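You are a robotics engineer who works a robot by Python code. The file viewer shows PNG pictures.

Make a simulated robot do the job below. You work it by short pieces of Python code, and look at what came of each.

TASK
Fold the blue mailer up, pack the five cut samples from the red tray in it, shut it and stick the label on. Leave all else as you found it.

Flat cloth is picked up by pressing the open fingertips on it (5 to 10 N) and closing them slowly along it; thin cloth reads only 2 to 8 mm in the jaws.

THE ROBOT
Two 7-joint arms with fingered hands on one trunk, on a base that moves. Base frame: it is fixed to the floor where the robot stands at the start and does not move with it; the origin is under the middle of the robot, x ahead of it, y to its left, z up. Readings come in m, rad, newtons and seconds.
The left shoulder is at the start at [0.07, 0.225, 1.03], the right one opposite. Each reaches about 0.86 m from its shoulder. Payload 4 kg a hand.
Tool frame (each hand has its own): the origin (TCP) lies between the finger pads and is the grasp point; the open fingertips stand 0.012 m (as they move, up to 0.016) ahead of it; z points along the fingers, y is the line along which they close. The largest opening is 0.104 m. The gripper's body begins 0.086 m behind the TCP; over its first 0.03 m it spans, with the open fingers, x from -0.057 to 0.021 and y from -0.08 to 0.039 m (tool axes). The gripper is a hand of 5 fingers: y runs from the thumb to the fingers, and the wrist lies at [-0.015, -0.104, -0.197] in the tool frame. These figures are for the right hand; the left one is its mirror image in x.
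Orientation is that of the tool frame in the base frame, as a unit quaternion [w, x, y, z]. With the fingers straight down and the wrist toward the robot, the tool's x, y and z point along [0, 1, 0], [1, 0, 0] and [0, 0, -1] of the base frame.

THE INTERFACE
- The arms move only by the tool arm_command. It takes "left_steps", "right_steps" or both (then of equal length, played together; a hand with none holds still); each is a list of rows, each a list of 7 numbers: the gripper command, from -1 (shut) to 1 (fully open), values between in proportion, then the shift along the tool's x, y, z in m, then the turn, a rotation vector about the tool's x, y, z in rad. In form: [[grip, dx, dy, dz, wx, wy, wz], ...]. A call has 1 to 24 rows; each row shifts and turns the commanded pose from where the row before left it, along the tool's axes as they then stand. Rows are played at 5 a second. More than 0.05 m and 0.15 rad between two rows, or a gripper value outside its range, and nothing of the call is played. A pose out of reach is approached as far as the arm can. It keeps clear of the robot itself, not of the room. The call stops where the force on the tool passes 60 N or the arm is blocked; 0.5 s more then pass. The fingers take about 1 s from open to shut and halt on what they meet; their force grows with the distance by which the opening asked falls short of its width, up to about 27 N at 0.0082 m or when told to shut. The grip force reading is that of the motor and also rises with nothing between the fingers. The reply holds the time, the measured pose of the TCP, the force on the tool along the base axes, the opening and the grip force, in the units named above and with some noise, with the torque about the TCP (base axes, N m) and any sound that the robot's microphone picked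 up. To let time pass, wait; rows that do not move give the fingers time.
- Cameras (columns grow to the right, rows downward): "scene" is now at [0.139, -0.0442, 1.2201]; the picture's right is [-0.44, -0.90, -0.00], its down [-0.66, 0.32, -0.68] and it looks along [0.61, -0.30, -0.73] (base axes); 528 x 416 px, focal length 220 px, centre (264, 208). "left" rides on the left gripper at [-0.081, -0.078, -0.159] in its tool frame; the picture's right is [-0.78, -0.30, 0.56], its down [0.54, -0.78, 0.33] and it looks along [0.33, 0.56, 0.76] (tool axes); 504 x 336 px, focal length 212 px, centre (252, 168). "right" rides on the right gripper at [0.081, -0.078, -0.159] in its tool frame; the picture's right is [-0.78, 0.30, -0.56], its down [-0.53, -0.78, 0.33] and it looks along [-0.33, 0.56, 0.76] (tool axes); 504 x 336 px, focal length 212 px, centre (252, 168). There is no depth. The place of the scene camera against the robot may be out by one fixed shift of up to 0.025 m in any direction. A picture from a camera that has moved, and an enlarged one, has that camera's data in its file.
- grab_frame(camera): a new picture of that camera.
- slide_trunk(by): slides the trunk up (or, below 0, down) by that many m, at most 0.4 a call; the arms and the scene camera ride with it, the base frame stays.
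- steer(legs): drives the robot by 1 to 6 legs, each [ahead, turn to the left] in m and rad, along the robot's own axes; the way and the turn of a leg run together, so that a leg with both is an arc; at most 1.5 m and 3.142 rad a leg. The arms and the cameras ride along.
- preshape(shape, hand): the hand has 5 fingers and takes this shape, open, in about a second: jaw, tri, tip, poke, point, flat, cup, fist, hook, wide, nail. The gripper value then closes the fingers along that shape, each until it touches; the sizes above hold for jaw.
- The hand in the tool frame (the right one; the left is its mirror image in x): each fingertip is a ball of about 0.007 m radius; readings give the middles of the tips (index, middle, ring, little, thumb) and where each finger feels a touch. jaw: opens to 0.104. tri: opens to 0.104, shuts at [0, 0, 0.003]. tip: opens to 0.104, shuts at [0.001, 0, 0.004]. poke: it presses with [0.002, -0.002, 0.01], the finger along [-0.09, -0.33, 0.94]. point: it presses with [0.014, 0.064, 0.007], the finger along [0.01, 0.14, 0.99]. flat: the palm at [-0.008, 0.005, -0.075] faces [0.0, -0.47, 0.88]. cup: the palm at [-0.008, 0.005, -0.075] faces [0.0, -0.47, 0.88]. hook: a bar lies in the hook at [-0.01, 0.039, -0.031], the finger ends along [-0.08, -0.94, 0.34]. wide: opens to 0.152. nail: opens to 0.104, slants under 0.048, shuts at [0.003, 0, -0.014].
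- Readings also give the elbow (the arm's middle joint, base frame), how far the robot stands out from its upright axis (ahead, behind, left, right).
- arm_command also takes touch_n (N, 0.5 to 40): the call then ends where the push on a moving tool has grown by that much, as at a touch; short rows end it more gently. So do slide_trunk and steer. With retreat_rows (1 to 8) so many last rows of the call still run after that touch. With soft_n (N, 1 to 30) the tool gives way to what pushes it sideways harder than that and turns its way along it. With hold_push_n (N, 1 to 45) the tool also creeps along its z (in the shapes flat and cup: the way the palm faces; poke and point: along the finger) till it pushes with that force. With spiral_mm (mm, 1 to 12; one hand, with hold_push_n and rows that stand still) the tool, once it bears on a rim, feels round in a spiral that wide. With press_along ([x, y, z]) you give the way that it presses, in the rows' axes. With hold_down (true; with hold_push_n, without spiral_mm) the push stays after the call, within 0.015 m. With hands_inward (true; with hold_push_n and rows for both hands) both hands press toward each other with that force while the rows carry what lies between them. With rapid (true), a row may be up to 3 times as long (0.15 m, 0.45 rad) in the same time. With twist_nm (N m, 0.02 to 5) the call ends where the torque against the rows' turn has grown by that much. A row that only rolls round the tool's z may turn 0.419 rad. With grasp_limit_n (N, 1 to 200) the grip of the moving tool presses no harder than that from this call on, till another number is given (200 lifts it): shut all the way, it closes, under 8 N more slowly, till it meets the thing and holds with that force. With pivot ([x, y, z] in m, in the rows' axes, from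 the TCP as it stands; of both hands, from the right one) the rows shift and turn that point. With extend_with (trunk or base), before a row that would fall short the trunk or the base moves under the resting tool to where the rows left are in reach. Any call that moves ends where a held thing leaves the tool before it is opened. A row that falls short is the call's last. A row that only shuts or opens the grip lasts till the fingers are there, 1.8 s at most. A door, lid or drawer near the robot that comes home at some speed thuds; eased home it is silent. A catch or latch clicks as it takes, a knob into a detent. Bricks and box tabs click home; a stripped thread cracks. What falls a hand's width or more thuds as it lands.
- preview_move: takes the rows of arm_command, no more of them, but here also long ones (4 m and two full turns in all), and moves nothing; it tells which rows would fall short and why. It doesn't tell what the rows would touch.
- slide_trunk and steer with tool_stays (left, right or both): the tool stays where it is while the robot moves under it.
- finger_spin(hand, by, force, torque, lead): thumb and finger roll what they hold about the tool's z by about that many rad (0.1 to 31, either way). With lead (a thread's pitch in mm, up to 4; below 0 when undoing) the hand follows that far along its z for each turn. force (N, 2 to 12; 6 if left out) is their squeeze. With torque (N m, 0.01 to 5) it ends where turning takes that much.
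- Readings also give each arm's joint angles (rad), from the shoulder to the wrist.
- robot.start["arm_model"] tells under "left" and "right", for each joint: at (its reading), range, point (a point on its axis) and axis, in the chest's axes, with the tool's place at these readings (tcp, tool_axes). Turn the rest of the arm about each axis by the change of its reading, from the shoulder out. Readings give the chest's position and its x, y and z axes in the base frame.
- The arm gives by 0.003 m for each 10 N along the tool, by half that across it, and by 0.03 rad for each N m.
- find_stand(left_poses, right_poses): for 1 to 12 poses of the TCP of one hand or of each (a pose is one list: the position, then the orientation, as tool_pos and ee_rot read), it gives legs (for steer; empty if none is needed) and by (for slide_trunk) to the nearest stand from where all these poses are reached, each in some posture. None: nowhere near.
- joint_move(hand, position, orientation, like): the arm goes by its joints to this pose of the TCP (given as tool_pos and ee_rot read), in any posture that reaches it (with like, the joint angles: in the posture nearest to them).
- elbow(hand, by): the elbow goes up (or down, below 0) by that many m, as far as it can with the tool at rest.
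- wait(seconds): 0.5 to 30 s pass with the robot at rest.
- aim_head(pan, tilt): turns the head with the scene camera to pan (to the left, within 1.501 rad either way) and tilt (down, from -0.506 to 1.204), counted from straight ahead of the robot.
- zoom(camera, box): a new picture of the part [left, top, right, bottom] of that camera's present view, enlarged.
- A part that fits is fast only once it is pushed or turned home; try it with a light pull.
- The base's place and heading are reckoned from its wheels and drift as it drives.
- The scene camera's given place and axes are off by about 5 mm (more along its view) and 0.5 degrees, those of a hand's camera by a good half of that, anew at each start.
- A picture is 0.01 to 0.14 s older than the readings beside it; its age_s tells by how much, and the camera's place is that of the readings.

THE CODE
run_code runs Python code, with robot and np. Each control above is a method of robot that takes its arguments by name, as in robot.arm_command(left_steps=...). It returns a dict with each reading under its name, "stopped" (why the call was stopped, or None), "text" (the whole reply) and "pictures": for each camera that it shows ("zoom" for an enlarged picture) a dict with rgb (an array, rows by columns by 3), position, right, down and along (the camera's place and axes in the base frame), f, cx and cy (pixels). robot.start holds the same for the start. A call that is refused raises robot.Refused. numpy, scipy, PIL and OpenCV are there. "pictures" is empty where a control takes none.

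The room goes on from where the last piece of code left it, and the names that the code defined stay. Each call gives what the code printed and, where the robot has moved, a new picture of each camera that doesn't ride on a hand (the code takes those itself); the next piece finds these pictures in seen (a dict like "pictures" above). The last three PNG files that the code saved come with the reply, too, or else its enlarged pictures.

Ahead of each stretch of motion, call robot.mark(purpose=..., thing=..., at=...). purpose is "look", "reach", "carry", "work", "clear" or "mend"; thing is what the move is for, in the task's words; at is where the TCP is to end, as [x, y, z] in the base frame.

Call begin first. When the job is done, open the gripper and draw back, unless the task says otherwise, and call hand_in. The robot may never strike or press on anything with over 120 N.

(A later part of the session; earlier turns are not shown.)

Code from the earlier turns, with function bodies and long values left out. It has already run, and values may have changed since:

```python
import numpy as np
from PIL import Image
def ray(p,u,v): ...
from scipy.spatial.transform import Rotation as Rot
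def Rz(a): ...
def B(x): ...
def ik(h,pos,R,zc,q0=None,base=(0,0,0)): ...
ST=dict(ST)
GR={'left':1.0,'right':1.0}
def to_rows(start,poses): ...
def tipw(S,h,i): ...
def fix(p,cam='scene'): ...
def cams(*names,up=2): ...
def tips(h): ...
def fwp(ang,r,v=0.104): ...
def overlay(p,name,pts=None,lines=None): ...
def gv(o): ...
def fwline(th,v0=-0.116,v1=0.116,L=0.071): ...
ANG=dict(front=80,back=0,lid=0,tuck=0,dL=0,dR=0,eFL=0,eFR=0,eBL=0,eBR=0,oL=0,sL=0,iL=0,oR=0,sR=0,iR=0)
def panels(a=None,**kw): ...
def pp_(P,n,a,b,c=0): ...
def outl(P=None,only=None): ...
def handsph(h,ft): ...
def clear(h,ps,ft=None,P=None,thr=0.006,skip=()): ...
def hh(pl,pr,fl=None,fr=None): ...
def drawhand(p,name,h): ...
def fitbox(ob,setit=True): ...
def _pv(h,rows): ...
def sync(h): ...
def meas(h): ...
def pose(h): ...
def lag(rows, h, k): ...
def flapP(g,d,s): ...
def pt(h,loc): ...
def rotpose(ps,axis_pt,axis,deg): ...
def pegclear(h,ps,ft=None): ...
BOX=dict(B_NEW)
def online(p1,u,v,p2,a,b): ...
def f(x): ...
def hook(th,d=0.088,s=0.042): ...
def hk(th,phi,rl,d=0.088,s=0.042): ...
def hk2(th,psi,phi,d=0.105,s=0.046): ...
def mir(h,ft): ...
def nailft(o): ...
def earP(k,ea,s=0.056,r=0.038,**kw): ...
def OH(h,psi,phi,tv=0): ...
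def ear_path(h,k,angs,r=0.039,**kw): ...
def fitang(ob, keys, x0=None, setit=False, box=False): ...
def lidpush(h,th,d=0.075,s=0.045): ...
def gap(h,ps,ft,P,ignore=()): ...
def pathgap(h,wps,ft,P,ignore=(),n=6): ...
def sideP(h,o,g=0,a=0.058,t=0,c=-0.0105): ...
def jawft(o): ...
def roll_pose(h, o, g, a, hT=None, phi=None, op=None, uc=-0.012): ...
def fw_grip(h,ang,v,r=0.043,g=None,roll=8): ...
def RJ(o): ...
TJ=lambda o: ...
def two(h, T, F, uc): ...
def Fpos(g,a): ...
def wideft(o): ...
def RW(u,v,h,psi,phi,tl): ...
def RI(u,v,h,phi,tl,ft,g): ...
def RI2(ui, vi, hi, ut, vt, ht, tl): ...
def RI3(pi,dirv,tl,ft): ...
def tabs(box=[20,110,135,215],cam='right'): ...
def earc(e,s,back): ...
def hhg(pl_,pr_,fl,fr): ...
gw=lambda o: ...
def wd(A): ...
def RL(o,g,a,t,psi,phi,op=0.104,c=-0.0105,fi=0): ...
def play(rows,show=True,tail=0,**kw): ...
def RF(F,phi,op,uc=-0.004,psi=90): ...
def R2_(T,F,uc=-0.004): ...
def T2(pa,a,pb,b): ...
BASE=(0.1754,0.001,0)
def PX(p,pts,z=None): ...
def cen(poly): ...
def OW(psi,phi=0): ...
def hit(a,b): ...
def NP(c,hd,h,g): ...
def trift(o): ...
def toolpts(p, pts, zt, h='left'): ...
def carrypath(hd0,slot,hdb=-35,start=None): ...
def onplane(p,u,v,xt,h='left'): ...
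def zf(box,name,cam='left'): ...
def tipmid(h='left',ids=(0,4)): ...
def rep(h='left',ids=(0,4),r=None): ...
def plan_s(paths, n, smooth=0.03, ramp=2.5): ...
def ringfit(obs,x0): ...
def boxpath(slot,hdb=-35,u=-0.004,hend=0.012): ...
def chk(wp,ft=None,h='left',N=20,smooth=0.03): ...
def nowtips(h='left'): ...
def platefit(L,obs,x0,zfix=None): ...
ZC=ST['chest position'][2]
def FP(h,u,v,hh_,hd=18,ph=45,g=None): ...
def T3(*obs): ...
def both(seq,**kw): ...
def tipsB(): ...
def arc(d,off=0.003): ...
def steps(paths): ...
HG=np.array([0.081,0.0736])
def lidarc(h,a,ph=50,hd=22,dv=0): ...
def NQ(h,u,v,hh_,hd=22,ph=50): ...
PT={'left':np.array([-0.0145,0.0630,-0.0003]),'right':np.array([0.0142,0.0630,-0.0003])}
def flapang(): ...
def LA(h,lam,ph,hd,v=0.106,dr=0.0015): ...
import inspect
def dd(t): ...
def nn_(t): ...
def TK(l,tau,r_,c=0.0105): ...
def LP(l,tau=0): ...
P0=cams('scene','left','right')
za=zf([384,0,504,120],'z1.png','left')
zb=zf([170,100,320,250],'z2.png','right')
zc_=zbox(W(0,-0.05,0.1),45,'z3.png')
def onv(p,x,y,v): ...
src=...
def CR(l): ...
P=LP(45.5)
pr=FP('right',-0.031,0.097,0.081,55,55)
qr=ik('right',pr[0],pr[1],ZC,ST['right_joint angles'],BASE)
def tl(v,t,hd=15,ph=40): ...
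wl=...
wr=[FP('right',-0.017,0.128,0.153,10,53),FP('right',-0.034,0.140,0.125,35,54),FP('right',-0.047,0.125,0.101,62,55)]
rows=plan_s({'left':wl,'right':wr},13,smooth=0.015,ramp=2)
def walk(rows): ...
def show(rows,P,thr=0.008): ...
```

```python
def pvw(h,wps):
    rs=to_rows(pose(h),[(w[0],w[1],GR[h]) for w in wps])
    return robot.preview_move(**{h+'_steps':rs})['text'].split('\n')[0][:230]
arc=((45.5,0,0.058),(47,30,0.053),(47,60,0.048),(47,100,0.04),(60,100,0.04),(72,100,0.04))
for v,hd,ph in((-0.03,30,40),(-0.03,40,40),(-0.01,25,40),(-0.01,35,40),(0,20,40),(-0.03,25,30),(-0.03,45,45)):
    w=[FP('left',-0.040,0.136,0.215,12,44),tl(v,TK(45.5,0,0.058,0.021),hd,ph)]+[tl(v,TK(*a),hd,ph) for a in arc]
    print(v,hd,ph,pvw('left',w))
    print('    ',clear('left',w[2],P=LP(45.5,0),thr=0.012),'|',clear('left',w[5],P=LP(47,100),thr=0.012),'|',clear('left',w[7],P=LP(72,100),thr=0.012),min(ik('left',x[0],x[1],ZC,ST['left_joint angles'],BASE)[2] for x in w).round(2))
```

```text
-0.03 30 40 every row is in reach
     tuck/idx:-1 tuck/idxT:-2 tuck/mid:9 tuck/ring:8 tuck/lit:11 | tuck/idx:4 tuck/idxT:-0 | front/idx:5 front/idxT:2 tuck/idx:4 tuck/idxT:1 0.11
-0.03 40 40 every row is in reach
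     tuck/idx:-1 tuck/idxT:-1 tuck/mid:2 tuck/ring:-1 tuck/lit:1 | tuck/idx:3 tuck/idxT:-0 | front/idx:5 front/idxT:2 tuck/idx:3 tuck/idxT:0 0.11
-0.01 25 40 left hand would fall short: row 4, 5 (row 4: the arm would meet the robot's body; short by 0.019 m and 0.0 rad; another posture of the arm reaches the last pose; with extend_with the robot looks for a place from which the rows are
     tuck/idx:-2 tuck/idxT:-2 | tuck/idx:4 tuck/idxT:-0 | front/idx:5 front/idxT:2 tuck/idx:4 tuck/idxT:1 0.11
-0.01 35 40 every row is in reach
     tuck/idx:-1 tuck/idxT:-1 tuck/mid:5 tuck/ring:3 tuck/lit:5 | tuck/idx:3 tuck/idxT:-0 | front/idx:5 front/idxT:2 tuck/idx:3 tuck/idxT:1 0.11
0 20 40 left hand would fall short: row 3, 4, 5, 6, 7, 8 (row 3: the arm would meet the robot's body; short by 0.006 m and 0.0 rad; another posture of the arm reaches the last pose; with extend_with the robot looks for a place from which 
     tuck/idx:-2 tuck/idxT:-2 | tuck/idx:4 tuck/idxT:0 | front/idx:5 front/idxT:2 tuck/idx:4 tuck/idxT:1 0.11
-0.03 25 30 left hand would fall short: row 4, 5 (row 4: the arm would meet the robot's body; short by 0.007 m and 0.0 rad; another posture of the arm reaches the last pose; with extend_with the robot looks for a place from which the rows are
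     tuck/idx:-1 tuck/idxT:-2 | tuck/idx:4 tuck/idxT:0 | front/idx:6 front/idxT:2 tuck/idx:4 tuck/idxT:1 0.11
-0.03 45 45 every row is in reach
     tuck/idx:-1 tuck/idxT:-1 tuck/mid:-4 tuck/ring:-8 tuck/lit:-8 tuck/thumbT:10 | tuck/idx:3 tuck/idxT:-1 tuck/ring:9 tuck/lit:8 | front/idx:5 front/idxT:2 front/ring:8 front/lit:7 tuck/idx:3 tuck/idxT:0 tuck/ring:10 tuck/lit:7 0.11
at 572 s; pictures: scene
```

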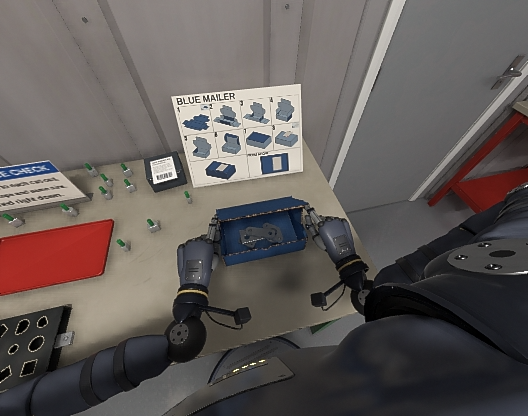

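```python
VL,HL,PL=-0.025,31,37
wl=[FP('left',-0.017,0.128,0.160,11.5,48),FP('left',-0.040,0.136,0.215,15,44),FP('left',-0.046,0.100,0.250,21,40),tl(VL,TK(45.5,0,0.058,0.021),HL,PL)]
print(pvw('left',wl+[tl(VL,TK(*a),HL,PL) for a in arc]))
rows=plan_s({'left':wl,'right':wr},12,smooth=0.015,ramp=2)
show(rows,P)
t=robot.preview_move(left_steps=rows['left'],right_steps=rows['right'])['text'];print(t[:200])
if t.startswith('every'):
    robot.mark(purpose='reach',thing='tuck flap of the blue mailer',at=wl[-1][0].tolist())
    r=play(rows,tail=0);tipsB()
    P0=cams('scene','left','right')
    for p,n in zip(P0,['o0.png','o1.png','o2.png']):overlay(p,n,lines=outl(P,only=('lid','tuck','dL','dR','front','oL','oR')))
```

```text
every row is in reach
0 l [-0.016  0.112  0.156] lid/idx:7 lid/idxT:6 dL/idx:-4 dL/idxT:-5 | r [-0.017 -0.113  0.154] lid/idxT:7 dR/idx:-4 dR/idxT:-5 |  hands 120 cam/cam
1 l [-0.019  0.127  0.165]  | r [-0.018 -0.129  0.15 ]  |  hands 166 cam/cam
2 l [-0.028  0.132  0.186]  | r [-0.022 -0.131  0.144]  |  hands 208 cam/cam
3 l [-0.036  0.134  0.207]  | r [-0.025 -0.134  0.138]  |  hands 250 cam/cam
4 l [-0.042  0.124  0.227]  | r [-0.029 -0.137  0.132]  |  hands 265 idx/idx
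5 l [-0.045  0.105  0.244]  | r [-0.033 -0.139  0.126]  |  hands 259 idx/idx
6 l [-0.047  0.079  0.248]  | r [-0.036 -0.137  0.121]  |  hands 239 idx/idx
7 l [-0.049  0.053  0.245]  | r [-0.039 -0.133  0.116]  |  hands 215 idx/idx
8 l [-0.051  0.027  0.242]  | r [-0.041 -0.13   0.111]  |  hands 193 idx/idx
9 l [-0.052  0.001  0.239]  | r [-0.044 -0.127  0.106]  |  hands 173 idx/idx
10 l [-0.054 -0.018  0.237]  | r [-0.046 -0.126  0.102]  |  hands 159 idx/idx
11 l [-0.054 -0.025  0.236]  | r [-0.047 -0.125  0.101]  |  hands 155 idx/idx
left max 0.025 0.063
right max 0.018 0.096
every row is in reach
left fingertips at the last pose, as now bent (base frame): [[0.553, -0.188, 1.098], [0.502, -0.108, 1.103], [0.509, -0.093, 1.106], [0.515, -0.083, 1.109], [0.519, -0.162, 1.101
t 575.1 stopped: None
  left box [-0.0908  0.0134  0.1989] F [-1.0, 0.1, 0.3] T [-0.01, 0.0, -0.02] op 0.096 ff 0.0 q [ 0.78  0.27 -1.57  2.29 -0.34 -1.28  1.14]
  right box [-0.0522 -0.1646  0.0494] F [-0.2, 0.0, 0.3] T [0.06, 0.01, -0.02] op 0.096 ff 0.0 q [ 0.81  1.35 -2.06  1.57  0.82  1.26  0.11]
   > left_touch: [-, -, [0.0315, 0.0171, -0.0291], -, -]
   > left joints allow a turn about the tool's z of: [2.094, -0.524]
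   > right joints allow a turn about the tool's z of: [2.269, -3.665]
left idx [-0.0553 -0.0236  0.237 ] tool [-0.0136, 0.0623, -0.0004] touch [None, None, [0.0315, 0.0171, -0.0291], None, None] Fmean [-1.  -0.1  0.3]
right idx [-0.0477 -0.1266  0.0995] tool [0.014, 0.0614, 0.0005] touch None Fmean [-0.2 -0.   0.3]
at 575 s; pictures: scene, o0.png, o1.png, o2.png
```

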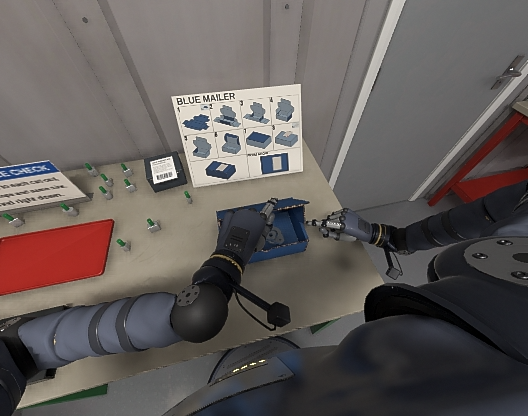

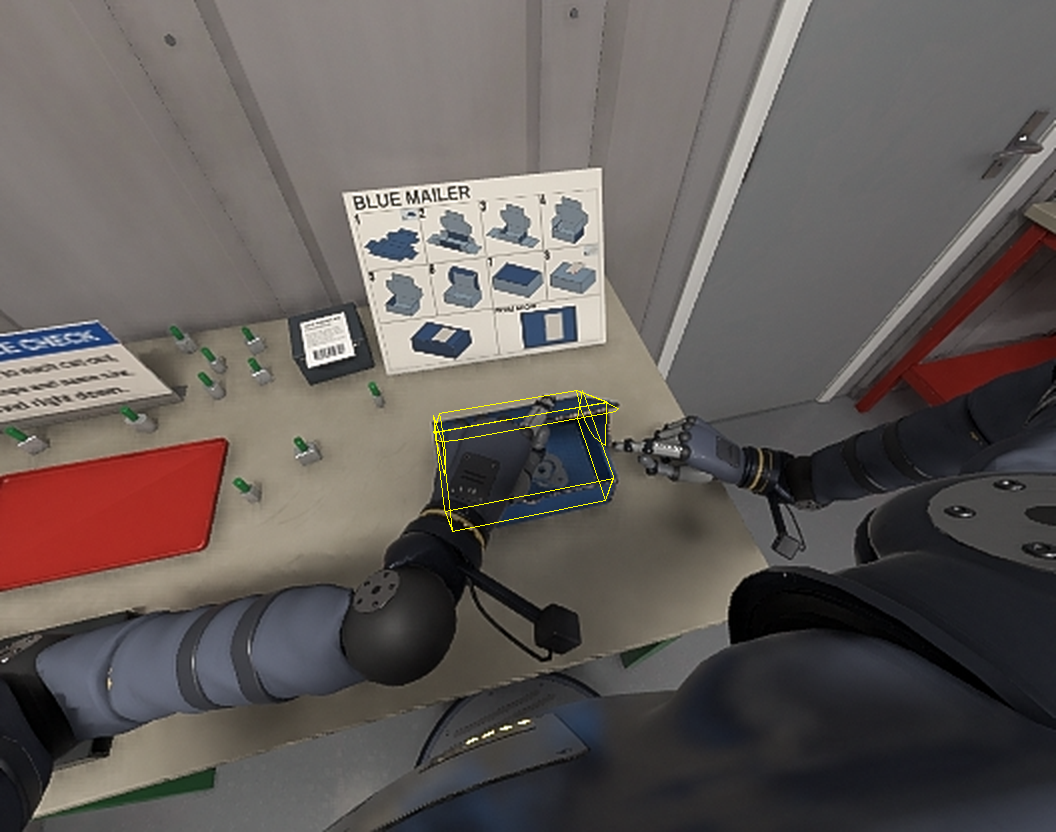

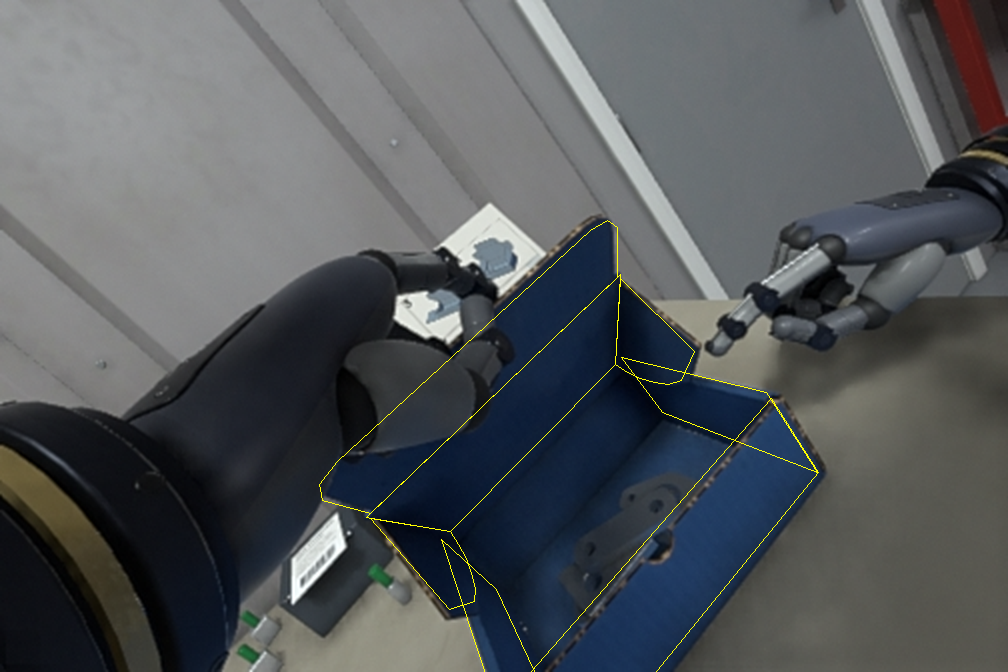

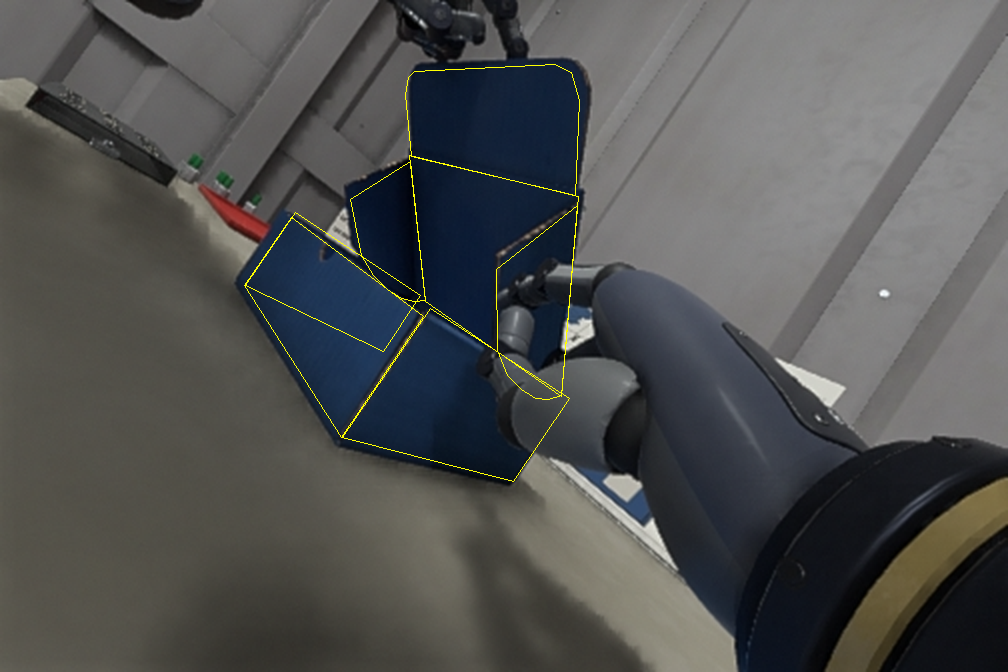

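```python
tp=np.array([0.0315,0.0171,-0.0291]);m=meas('left');X=B(m[0]+m[1]@tp);print('touch',X.round(4))
def intk(X,l,tau):d=X[[0,2]]-CR(l);return np.array([d@dd(l+tau),d@nn_(l+tau)]).round(4)
print(intk(X,45.5,0),intk(B(tipw(ST,'left',0)),45.5,0),ST['left_fingertips'])
for a in((45.5,0,0.060),(46,10,0.059),(47,20,0.057),(47,30,0.055),(47,45,0.052),(47,60,0.048),(47,100,0.04)):
    ps=tl(VL,TK(*a),HL,PL);print(a,intk(B(ps[0]+ps[1]@tp),a[0],a[1]),clear('left',ps,P=LP(a[0],a[1]),thr=0.012))
za=zf([300,120,420,230],'z1.png','left');zb=zf([190,90,310,210],'z2.png','right');zc_=zf([180,0,320,90],'z3.png','right')
def gam(*ns,g=0.6):
    for n in ns:
        a=np.array(Image.open(n)).astype(float)/255;Image.fromarray((a**g*255).astype(np.uint8)).save(n)
gam('z1.png','z2.png','z3.png')
```

```text
touch [-0.078   0.0425  0.2324]
[0.0727 0.0018] [0.0597 0.021 ] [[-0.0136, 0.0623, -0.0004], [0.0105, -0.0066, -0.0582], [0.0249, -0.0094, -0.0632], [0.0366, -0.0096, -0.0671], [-0.0178, 0.0318, -0.0269]]
(45.5, 0, 0.06) [ 0.0729 -0.0086] tuck/idx:1 tuck/idxT:0 tuck/mid:11 tuck/ring:10
(46, 10, 0.059) [ 0.0751 -0.006 ] tuck/idx:1 tuck/idxT:0 tuck/ring:11
(47, 20, 0.057) [ 0.076  -0.0026] tuck/idx:2 tuck/idxT:0 tuck/mid:12 tuck/ring:11
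(47, 30, 0.055) [0.076  0.0009] tuck/idx:3 tuck/idxT:0 tuck/mid:12 tuck/ring:11
(47, 45, 0.052) [0.0747 0.0067] tuck/idx:3 tuck/idxT:0
(47, 60, 0.048) [0.071  0.0127] tuck/idx:4 tuck/idxT:0
(47, 100, 0.04) [0.0562 0.0269] tuck/idx:4 tuck/idxT:0
at 575 s; pictures: z1.png, z2.png, z3.png
```

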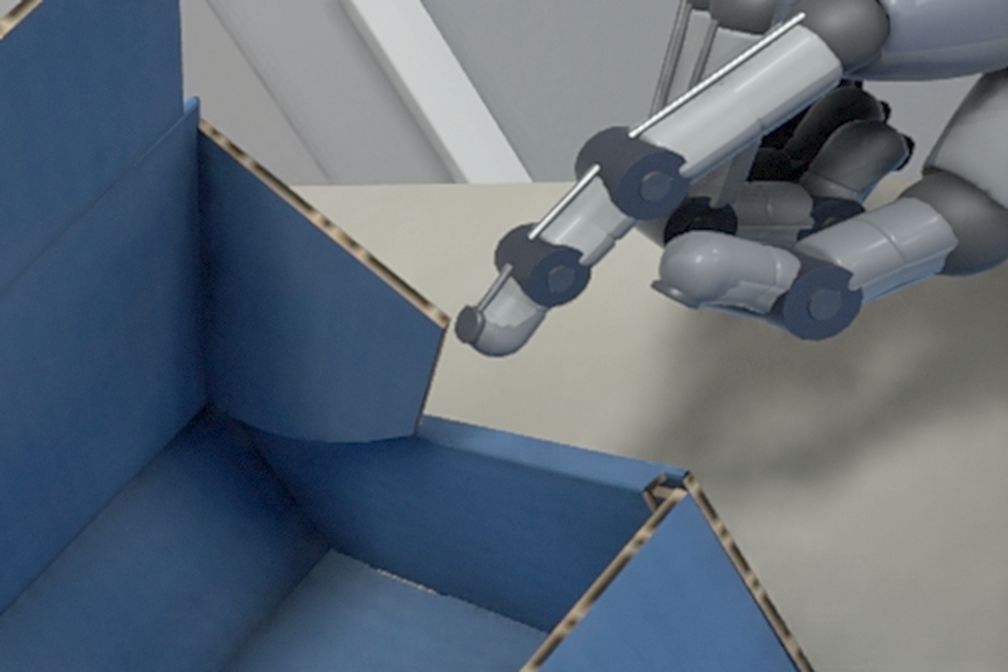

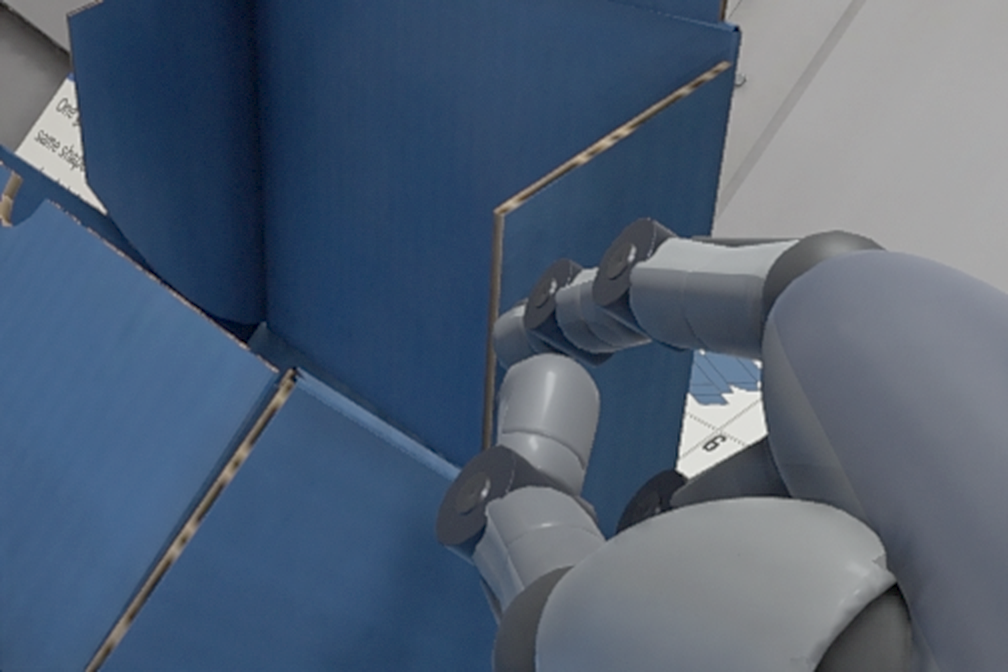

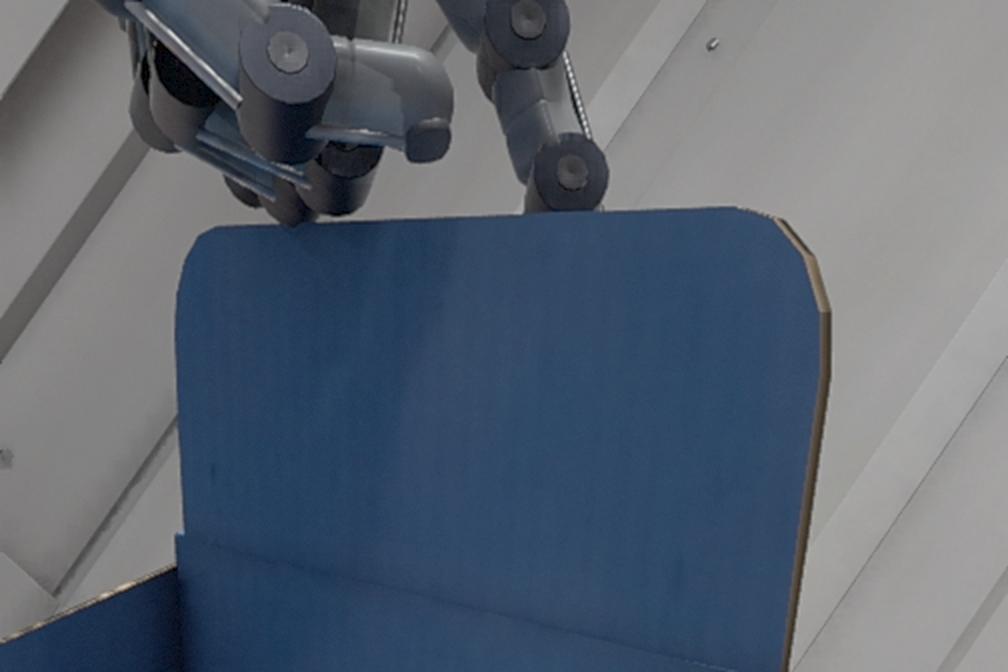

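```python
print('flap corner',T3((za,446,322),(zb,499,214)))
print('flap root',T3((za,201,123),(zb,728,65)))
print('crease end',T3((za,198,100),(zb,738,30)))
print('wall corner',T3((za,687,474),(zb,294,370)))
print('idx tip',T3((za,497,328),(zb,519,336)),B(tipw(ST,'right',0)).round(4))
print('wall top inner/outer at flap',onv(za,418,434,-0.110),onv(za,426,416,-0.118),onv(za,644,490,-0.110),onv(za,662,462,-0.118))
print('tuck',onv(zc_,826,314,-0.105),onv(zc_,780,220,-0.09),onv(zc_,290,223,0.0425))
```

```text
flap corner (array([-0.0559, -0.1102,  0.1189]), array([0.0008, 0.0008]))
flap root (array([-0.0242, -0.1079,  0.1768]), array([0.0014, 0.0014]))
crease end (array([-0.0282, -0.1084,  0.1828]), array([0.0015, 0.0015]))
wall corner (array([-0.0823, -0.1193,  0.0727]), array([0.0008, 0.0008]))
idx tip (array([-0.0472, -0.1251,  0.1015]), array([0.0003, 0.0003])) [-0.0477 -0.1266  0.0995]
wall top inner/outer at flap [-0.0189 -0.11    0.075 ] [-0.0125 -0.118   0.0719] [-0.0811 -0.11    0.076 ] [-0.0795 -0.118   0.0756]
tuck [-0.0646 -0.105   0.2228] [-0.0704 -0.09    0.2346] [-0.0784  0.0425  0.2317]
at 575 s; pictures: none, as the robot has not moved
```

```python
wr=[FP('right',-0.046,0.119,0.096,62,55),FP('right',-0.043,0.111,0.091,62,55),FP('right',-0.039,0.103,0.087,62,55),FP('right',-0.0365,0.099,0.0835,62,55),FP('right',-0.0355,0.098,0.080,62,55),FP('right',-0.035,0.098,0.077,62,55),FP('right',-0.035,0.098,0.075,62,55)]
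for w in wr:print(clear('right',w,P=LP(45),thr=0.006))
robot.mark(purpose='reach',thing='right dust flap of the blue mailer',at=wr[-2][0].tolist())
r=play(steps({'right':wr}),touch_n=3.5);tipsB()
za=zf([300,120,420,230],'z1.png','left');zb=zf([190,90,310,210],'z2.png','right');gam('z1.png','z2.png')
```

```text
sR/idx:5 sR/idxT:3
sR/idx:1 sR/idxT:2 iR/idx:4 iR/idxT:3
oR/idx:5 sR/idx:-0 sR/idxT:4 iR/idx:1 iR/idxT:3
eFR/thumbT:5 oR/idx:2 oR/thumbT:5 sR/idx:-3 sR/idxT:5 iR/idx:-1 iR/idxT:2
eFR/thumbT:5 oR/idx:-0 oR/thumbT:5 sR/idx:-6 sR/idxT:5 iR/idx:-4 iR/idxT:2
eFR/idx:6 eFR/thumbT:5 oR/idx:-2 oR/thumbT:5 sR/idx:-7 sR/idxT:5 iR/idx:-6 iR/idxT:2
t 577.4 stopped: None
  left box [-0.0908  0.0138  0.1988] F [0.2, 0.0, 1.4] T [0.03, -0.01, -0.02] op 0.096 ff 0.1 q [ 0.78  0.27 -1.57  2.29 -0.34 -1.28  1.14]
  right box [-0.0394 -0.1367  0.023 ] F [-1.4, -0.1, 0.3] T [-0.01, 0.06, 0.05] op 0.096 ff 0.1 q [ 0.77  1.24 -2.04  1.51  0.88  1.24  0.07]
   > left_touch: [-, -, [0.0318, 0.0181, -0.0287], -, -]
   > right joints allow a turn about the tool's z of: [2.269, -3.491]
left idx [-0.0552 -0.0231  0.2368] tool [-0.0136, 0.0623, -0.0004] touch [None, None, [0.0318, 0.0181, -0.0287], None, None] Fmean [0.2 0.  1.4]
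right idx [-0.035  -0.0988  0.0731] tool [0.014, 0.0614, 0.0005] touch None Fmean [-1.3 -0.4  0.3]
at 577 s; pictures: scene, z1.png, z2.png
```

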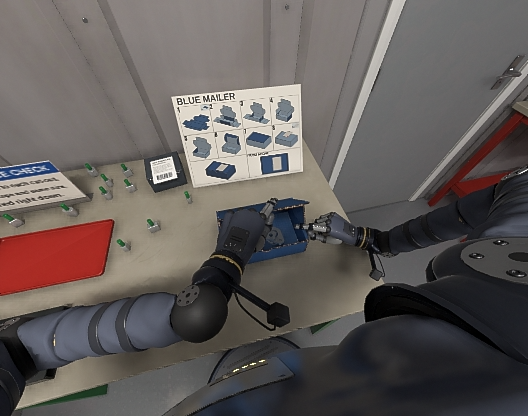

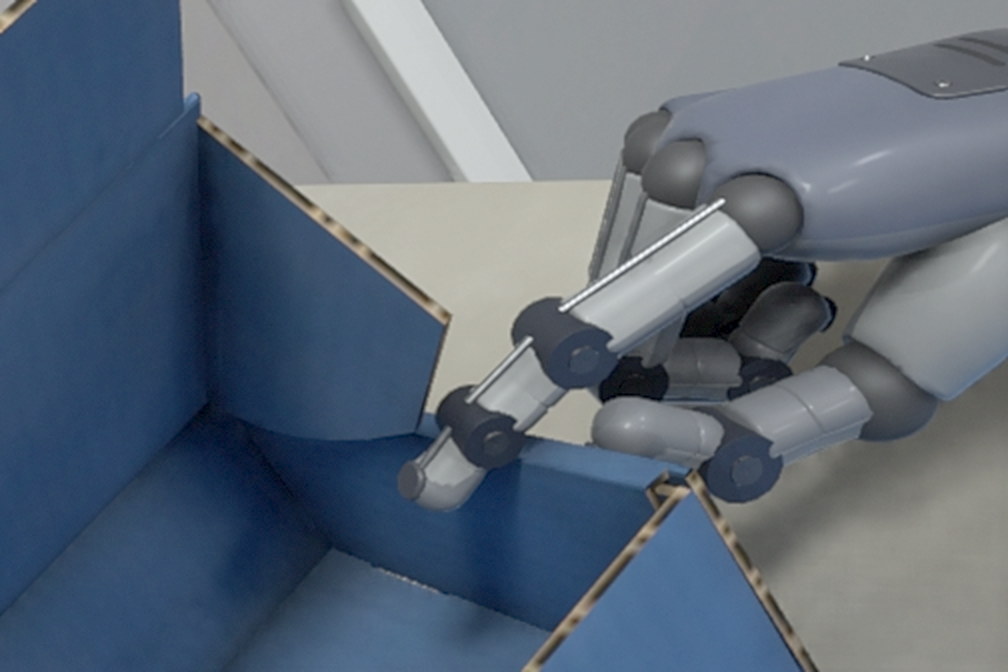

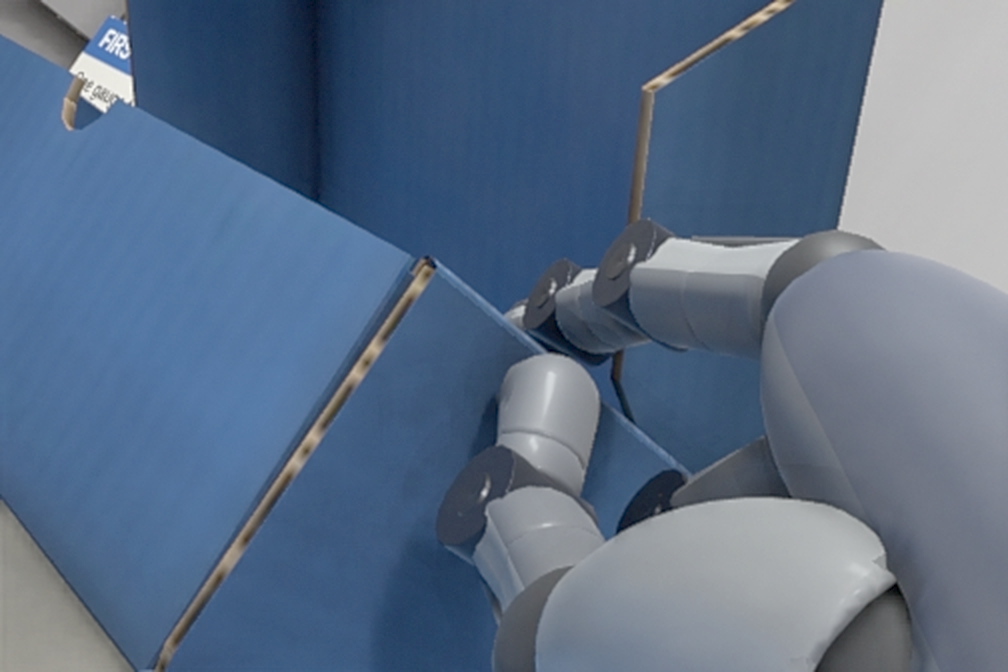

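```python
wl=[tl(VL,TK(*a),HL,PL) for a in((45.5,0,0.062,0.016),(46.5,0,0.063,0.0105),(47.5,3,0.0625),(48,11,0.0615),(48,21,0.060),(48,32,0.058),(48,42,0.055))]
wr=[FP('right',-0.0335,0.098,0.073,62,55)]+[FP('right',-0.033,0.098,0.072,62,55)]*6
robot.mark(purpose='work',thing='tuck flap of the blue mailer',at=wl[-1][0].tolist())
r=play(steps({'left':wl,'right':wr}));tipsB()
P0=cams('scene','left','right')
for p,n in zip(P0,['o0.png','o1.png','o2.png']):overlay(p,n,lines=outl(LP(48,42),only=('lid','tuck','dL','dR','front','oL','oR')))
```

```text
t 579.3 stopped: None
  left box [-0.1235  0.013   0.152 ] F [-1.1, 0.0, 6.2] T [-0.28, -0.24, -0.07] op 0.0 ff 0.0 q [ 0.66  0.32 -1.69  2.26 -0.56 -1.23  1.22]
  right box [-0.0392 -0.1363  0.0214] F [-0.2, 0.9, 0.3] T [-0.11, -0.09, 0.04] op 0.0 ff 0.1 q [ 0.77  1.23 -2.04  1.5   0.88  1.25  0.07]
   > left_touch: [[-0.0154, 0.0625, 0.0008], -, -, -, -]
   > right_touch: [[0.0109, 0.0598, -0.0158], -, -, -, -]
   > left joints allow a turn about the tool's z of: [2.269, 0.0]
   > right joints allow a turn about the tool's z of: [2.269, -3.491]
left idx [-0.0874 -0.0258  0.1951] tool [-0.0151, 0.0666, -0.0022] touch [[-0.0154, 0.0625, 0.0008], None, None, None, None] Fmean [-1.1 -0.2  6.2]
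right idx [-0.0349 -0.0983  0.0715] tool [0.014, 0.0614, 0.0005] touch [[0.0109, 0.0598, -0.0158], None, None, None, None] Fmean [-0.4  0.8  0.3]
at 580 s; pictures: scene, o0.png, o1.png, o2.png
```

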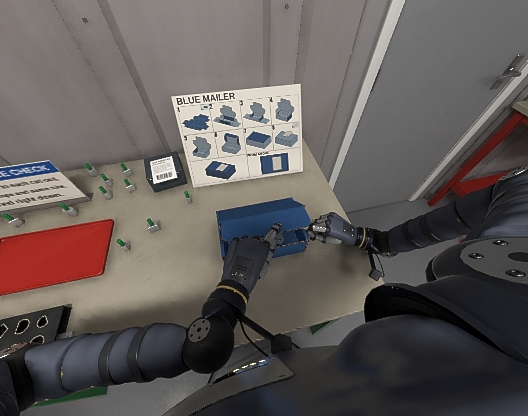

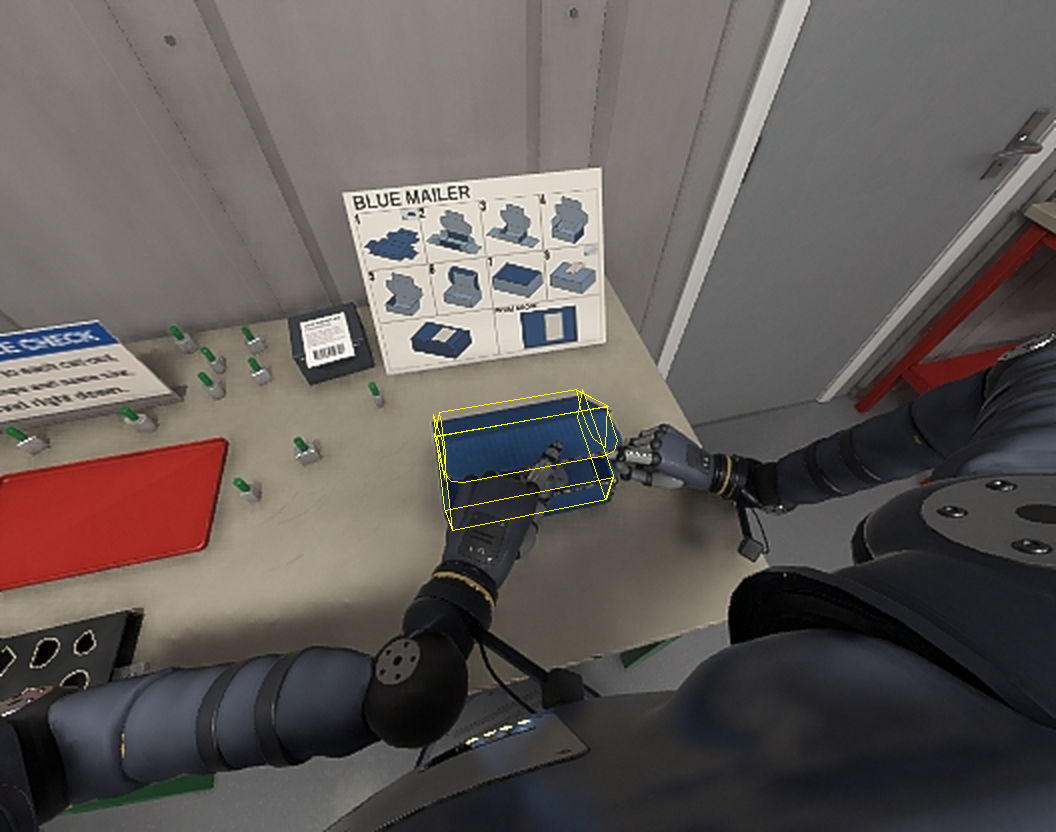

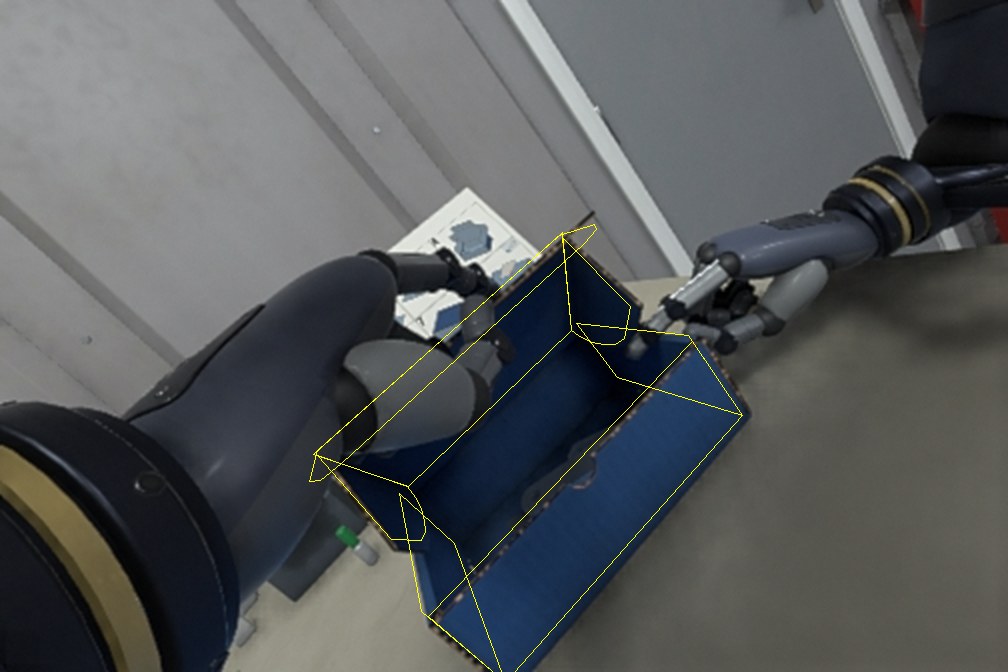

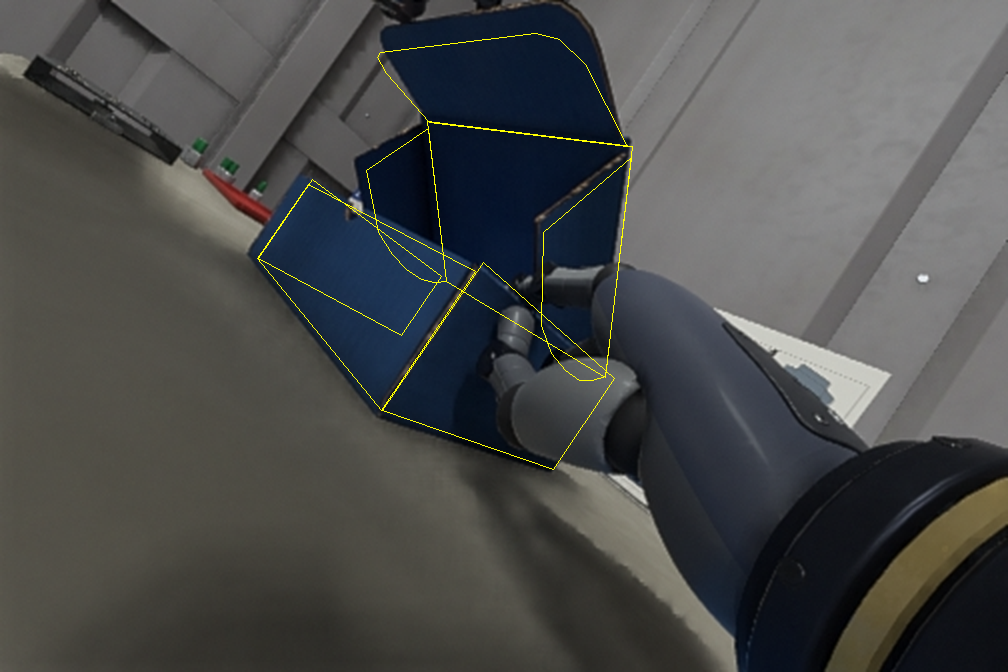

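```python
za=zf([255,90,385,220],'z1.png','left');zb=zf([160,0,340,150],'z2.png','right');gam('z1.png','z2.png')
arc2=((47.5,52,0.054),(47.5,64,0.051),(47.5,76,0.048),(47.5,88,0.045),(47.5,98,0.043),(47.5,105,0.042))
print(pvw('left',[tl(VL,TK(*a),HL,PL) for a in arc2]))
```

```text
every row is in reach
at 580 s; pictures: scene, z1.png, z2.png
```

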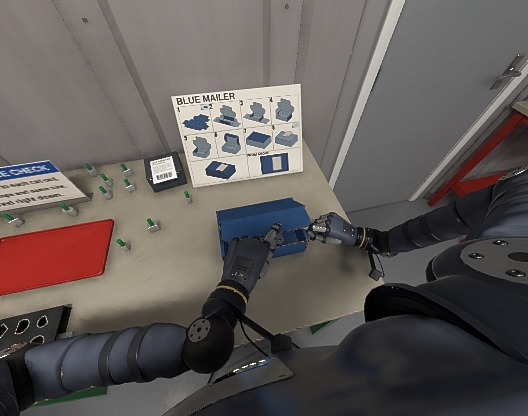

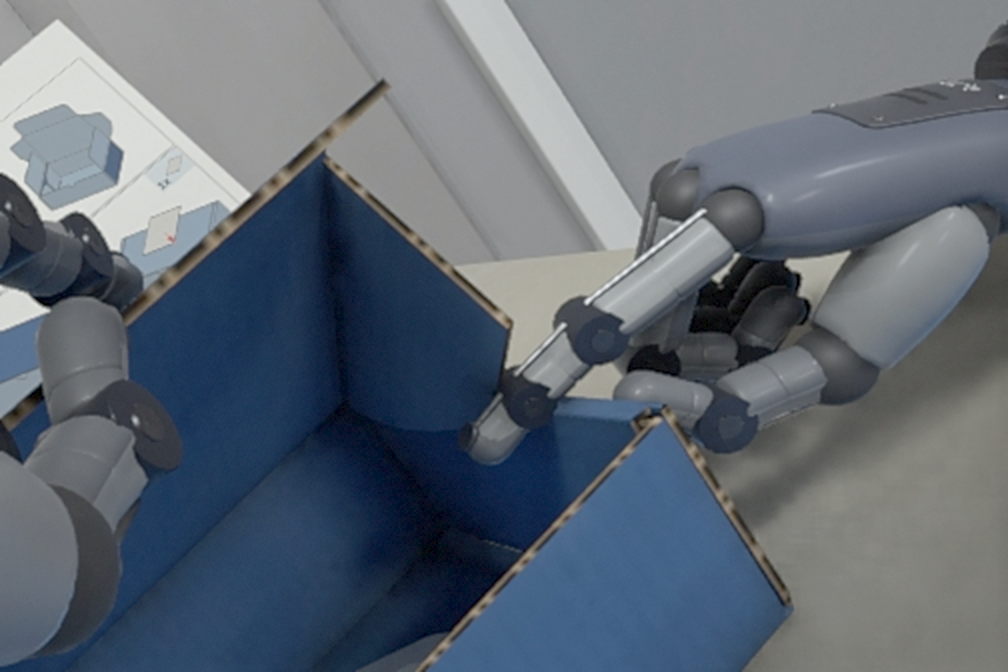

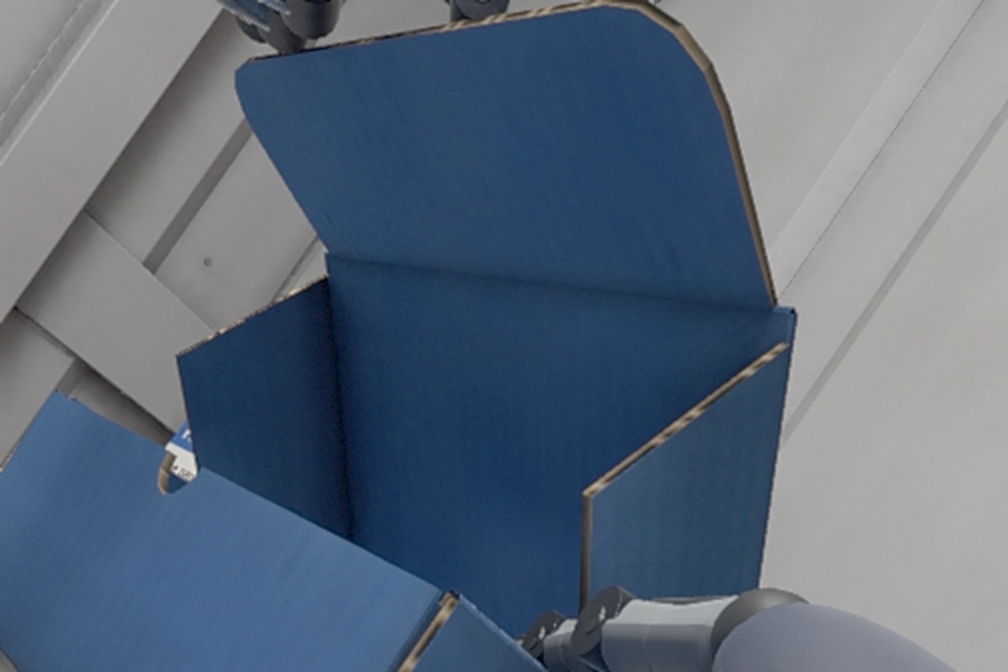

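```python
fc=T3((za,510,326),(zb,587,495));print('flap corner',fc)
print('flap root',T3((za,327,160),(zb,783,347)))
print('wall corner',T3((za,662,412),(zb,452,596)))
print('bottom corner',T3((za,791,607),(P0[2],381,416)))
ce=onv(zb,795,311,-0.1095);print('crease end',ce,onv(zb,776,306,-0.105),onv(zb,327,254,0.108))
print('tuck',onv(zb,708,68,-0.106),onv(zb,655,10,-0.09),T3((za,386,84),(zb,677,28)))
print('left flap corner',onv(zb,178,356,0.108),T3((P0[1],396,550),(zb,178,356)))
```

```text
flap corner (array([-0.061 , -0.1104,  0.1073]), array([0.001, 0.001]))
flap root (array([-0.0347, -0.1086,  0.1672]), array([0.0009, 0.0009]))
wall corner (array([-0.0828, -0.1191,  0.0715]), array([0.0011, 0.0011]))
bottom corner (array([-0.0808, -0.1199, -0.0015]), array([0.0009, 0.0009]))
crease end [-0.0386 -0.1095  0.1747] [-0.04   -0.105   0.1744] [-0.0408  0.108   0.176 ]
tuck [-0.092  -0.106   0.1825] [-0.0986 -0.09    0.1905] (array([-0.098 , -0.0987,  0.1846]), array([0.001, 0.001]))
left flap corner [-0.0639  0.108   0.1091] (array([-0.0651,  0.1056,  0.1082]), array([0.0005, 0.0005]))
at 580 s; pictures: none, as the robot has not moved
```

```python
Cc=np.array([-0.037,0.175])
def TA(C,th,r_,c=0.0105):return C+r_*dd(th)+c*nn_(th)
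wl=[tl(VL,TA(Cc,*a),HL,PL) for a in((97,0.0525),(108,0.051),(120,0.049),(132,0.0465),(143,0.0445),(151,0.043),(154,0.0425))]
t=robot.preview_move(left_steps=steps({'left':wl})['left'])['text'];print(t[:250].split('\n')[0])
if t.startswith('every'):
    r=play(steps({'left':wl}));tipsB()
    P0=cams('scene','left','right')
    for p,n in zip(P0,['o0.png','o1.png','o2.png']):overlay(p,n,lines=outl(LP(49,101),only=('lid','tuck','dL','dR','front','oL','oR')))
```

```text
every row is in reach
t 581.9 stopped: None
  left box [-0.104   0.0116  0.1054] F [-3.4, -1.2, 2.7] T [-0.12, -0.2, -0.16] op 0.096 ff 0.1 q [ 0.65  0.33 -1.71  2.11 -0.61 -1.09  1.31]
  right box [-0.0389 -0.1365  0.0213] F [-0.6, 0.5, 1.2] T [-0.07, -0.05, -0.03] op 0.0 ff 0.2 q [ 0.77  1.23 -2.04  1.49  0.88  1.25  0.07]
   > left_touch: [[-0.0094, 0.0647, 0.0075], -, -, -, -]
   > right_touch: [[0.0113, 0.0601, -0.0151], -, -, -, -]
   > left joints allow a turn about the tool's z of: [2.269, -1.047]
left idx [-0.0709 -0.0241  0.1394] tool [-0.0132, 0.0578, 0.002] touch [[-0.0094, 0.0647, 0.0075], None, None, None, None] Fmean [-3.1 -1.9  2.7]
right idx [-0.0331 -0.0981  0.0732] tool [0.0129, 0.0635, 0.0003] touch [[0.0113, 0.0601, -0.0151], None, None, None, None] Fmean [-0.7  0.4  1.2]
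at 582 s; pictures: scene, o0.png, o1.png, o2.png
```

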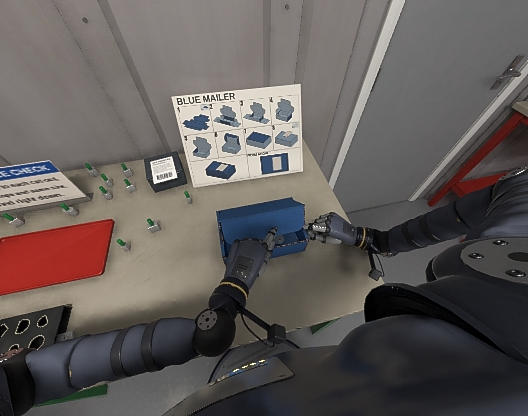

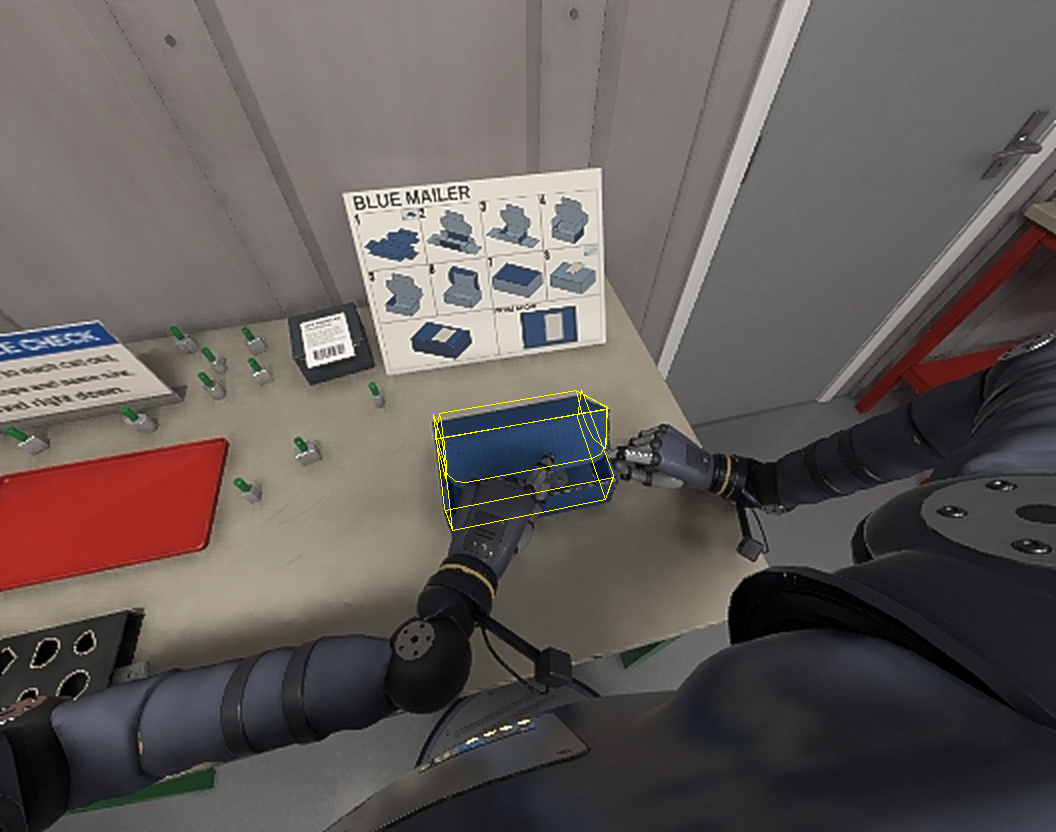

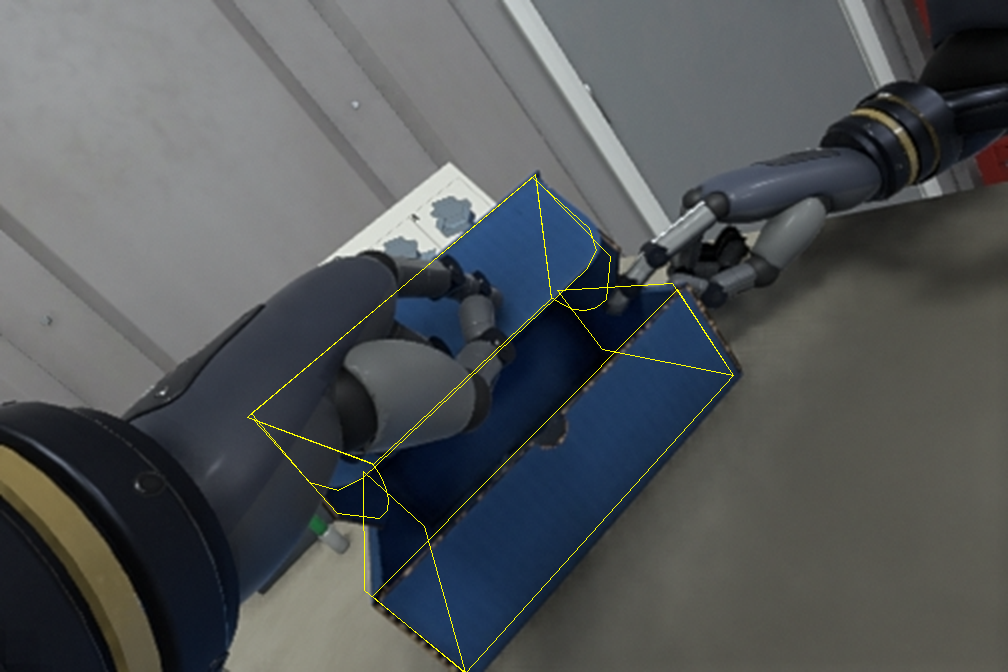

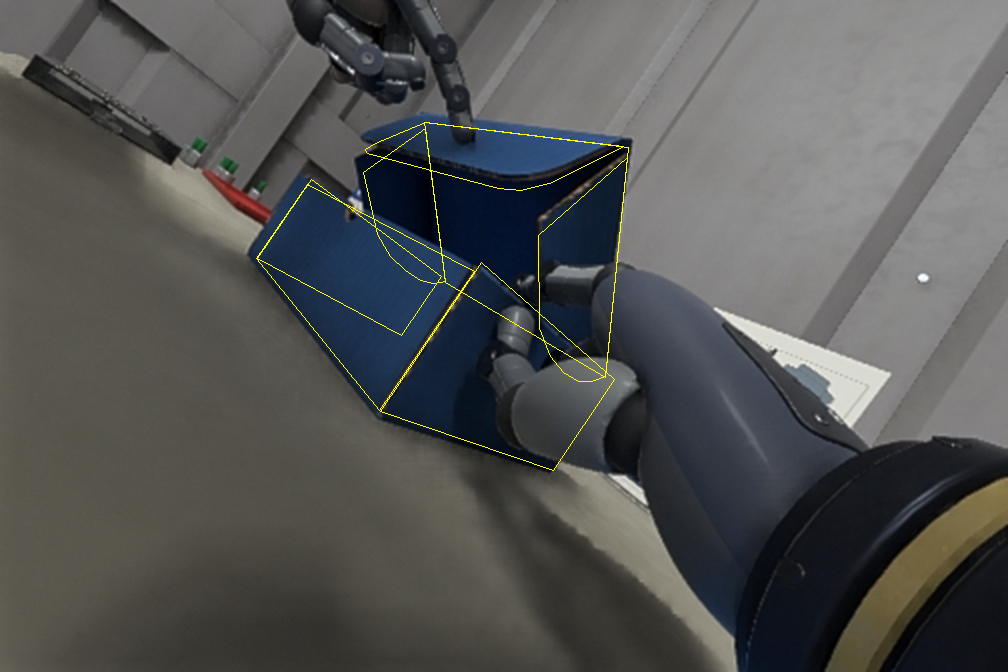

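```python
za=zf([245,70,375,200],'z1.png','left');zb=zf([170,30,330,150],'z2.png','right');gam('z1.png','z2.png')
```

```text
at 582 s; pictures: z1.png, z2.png
```

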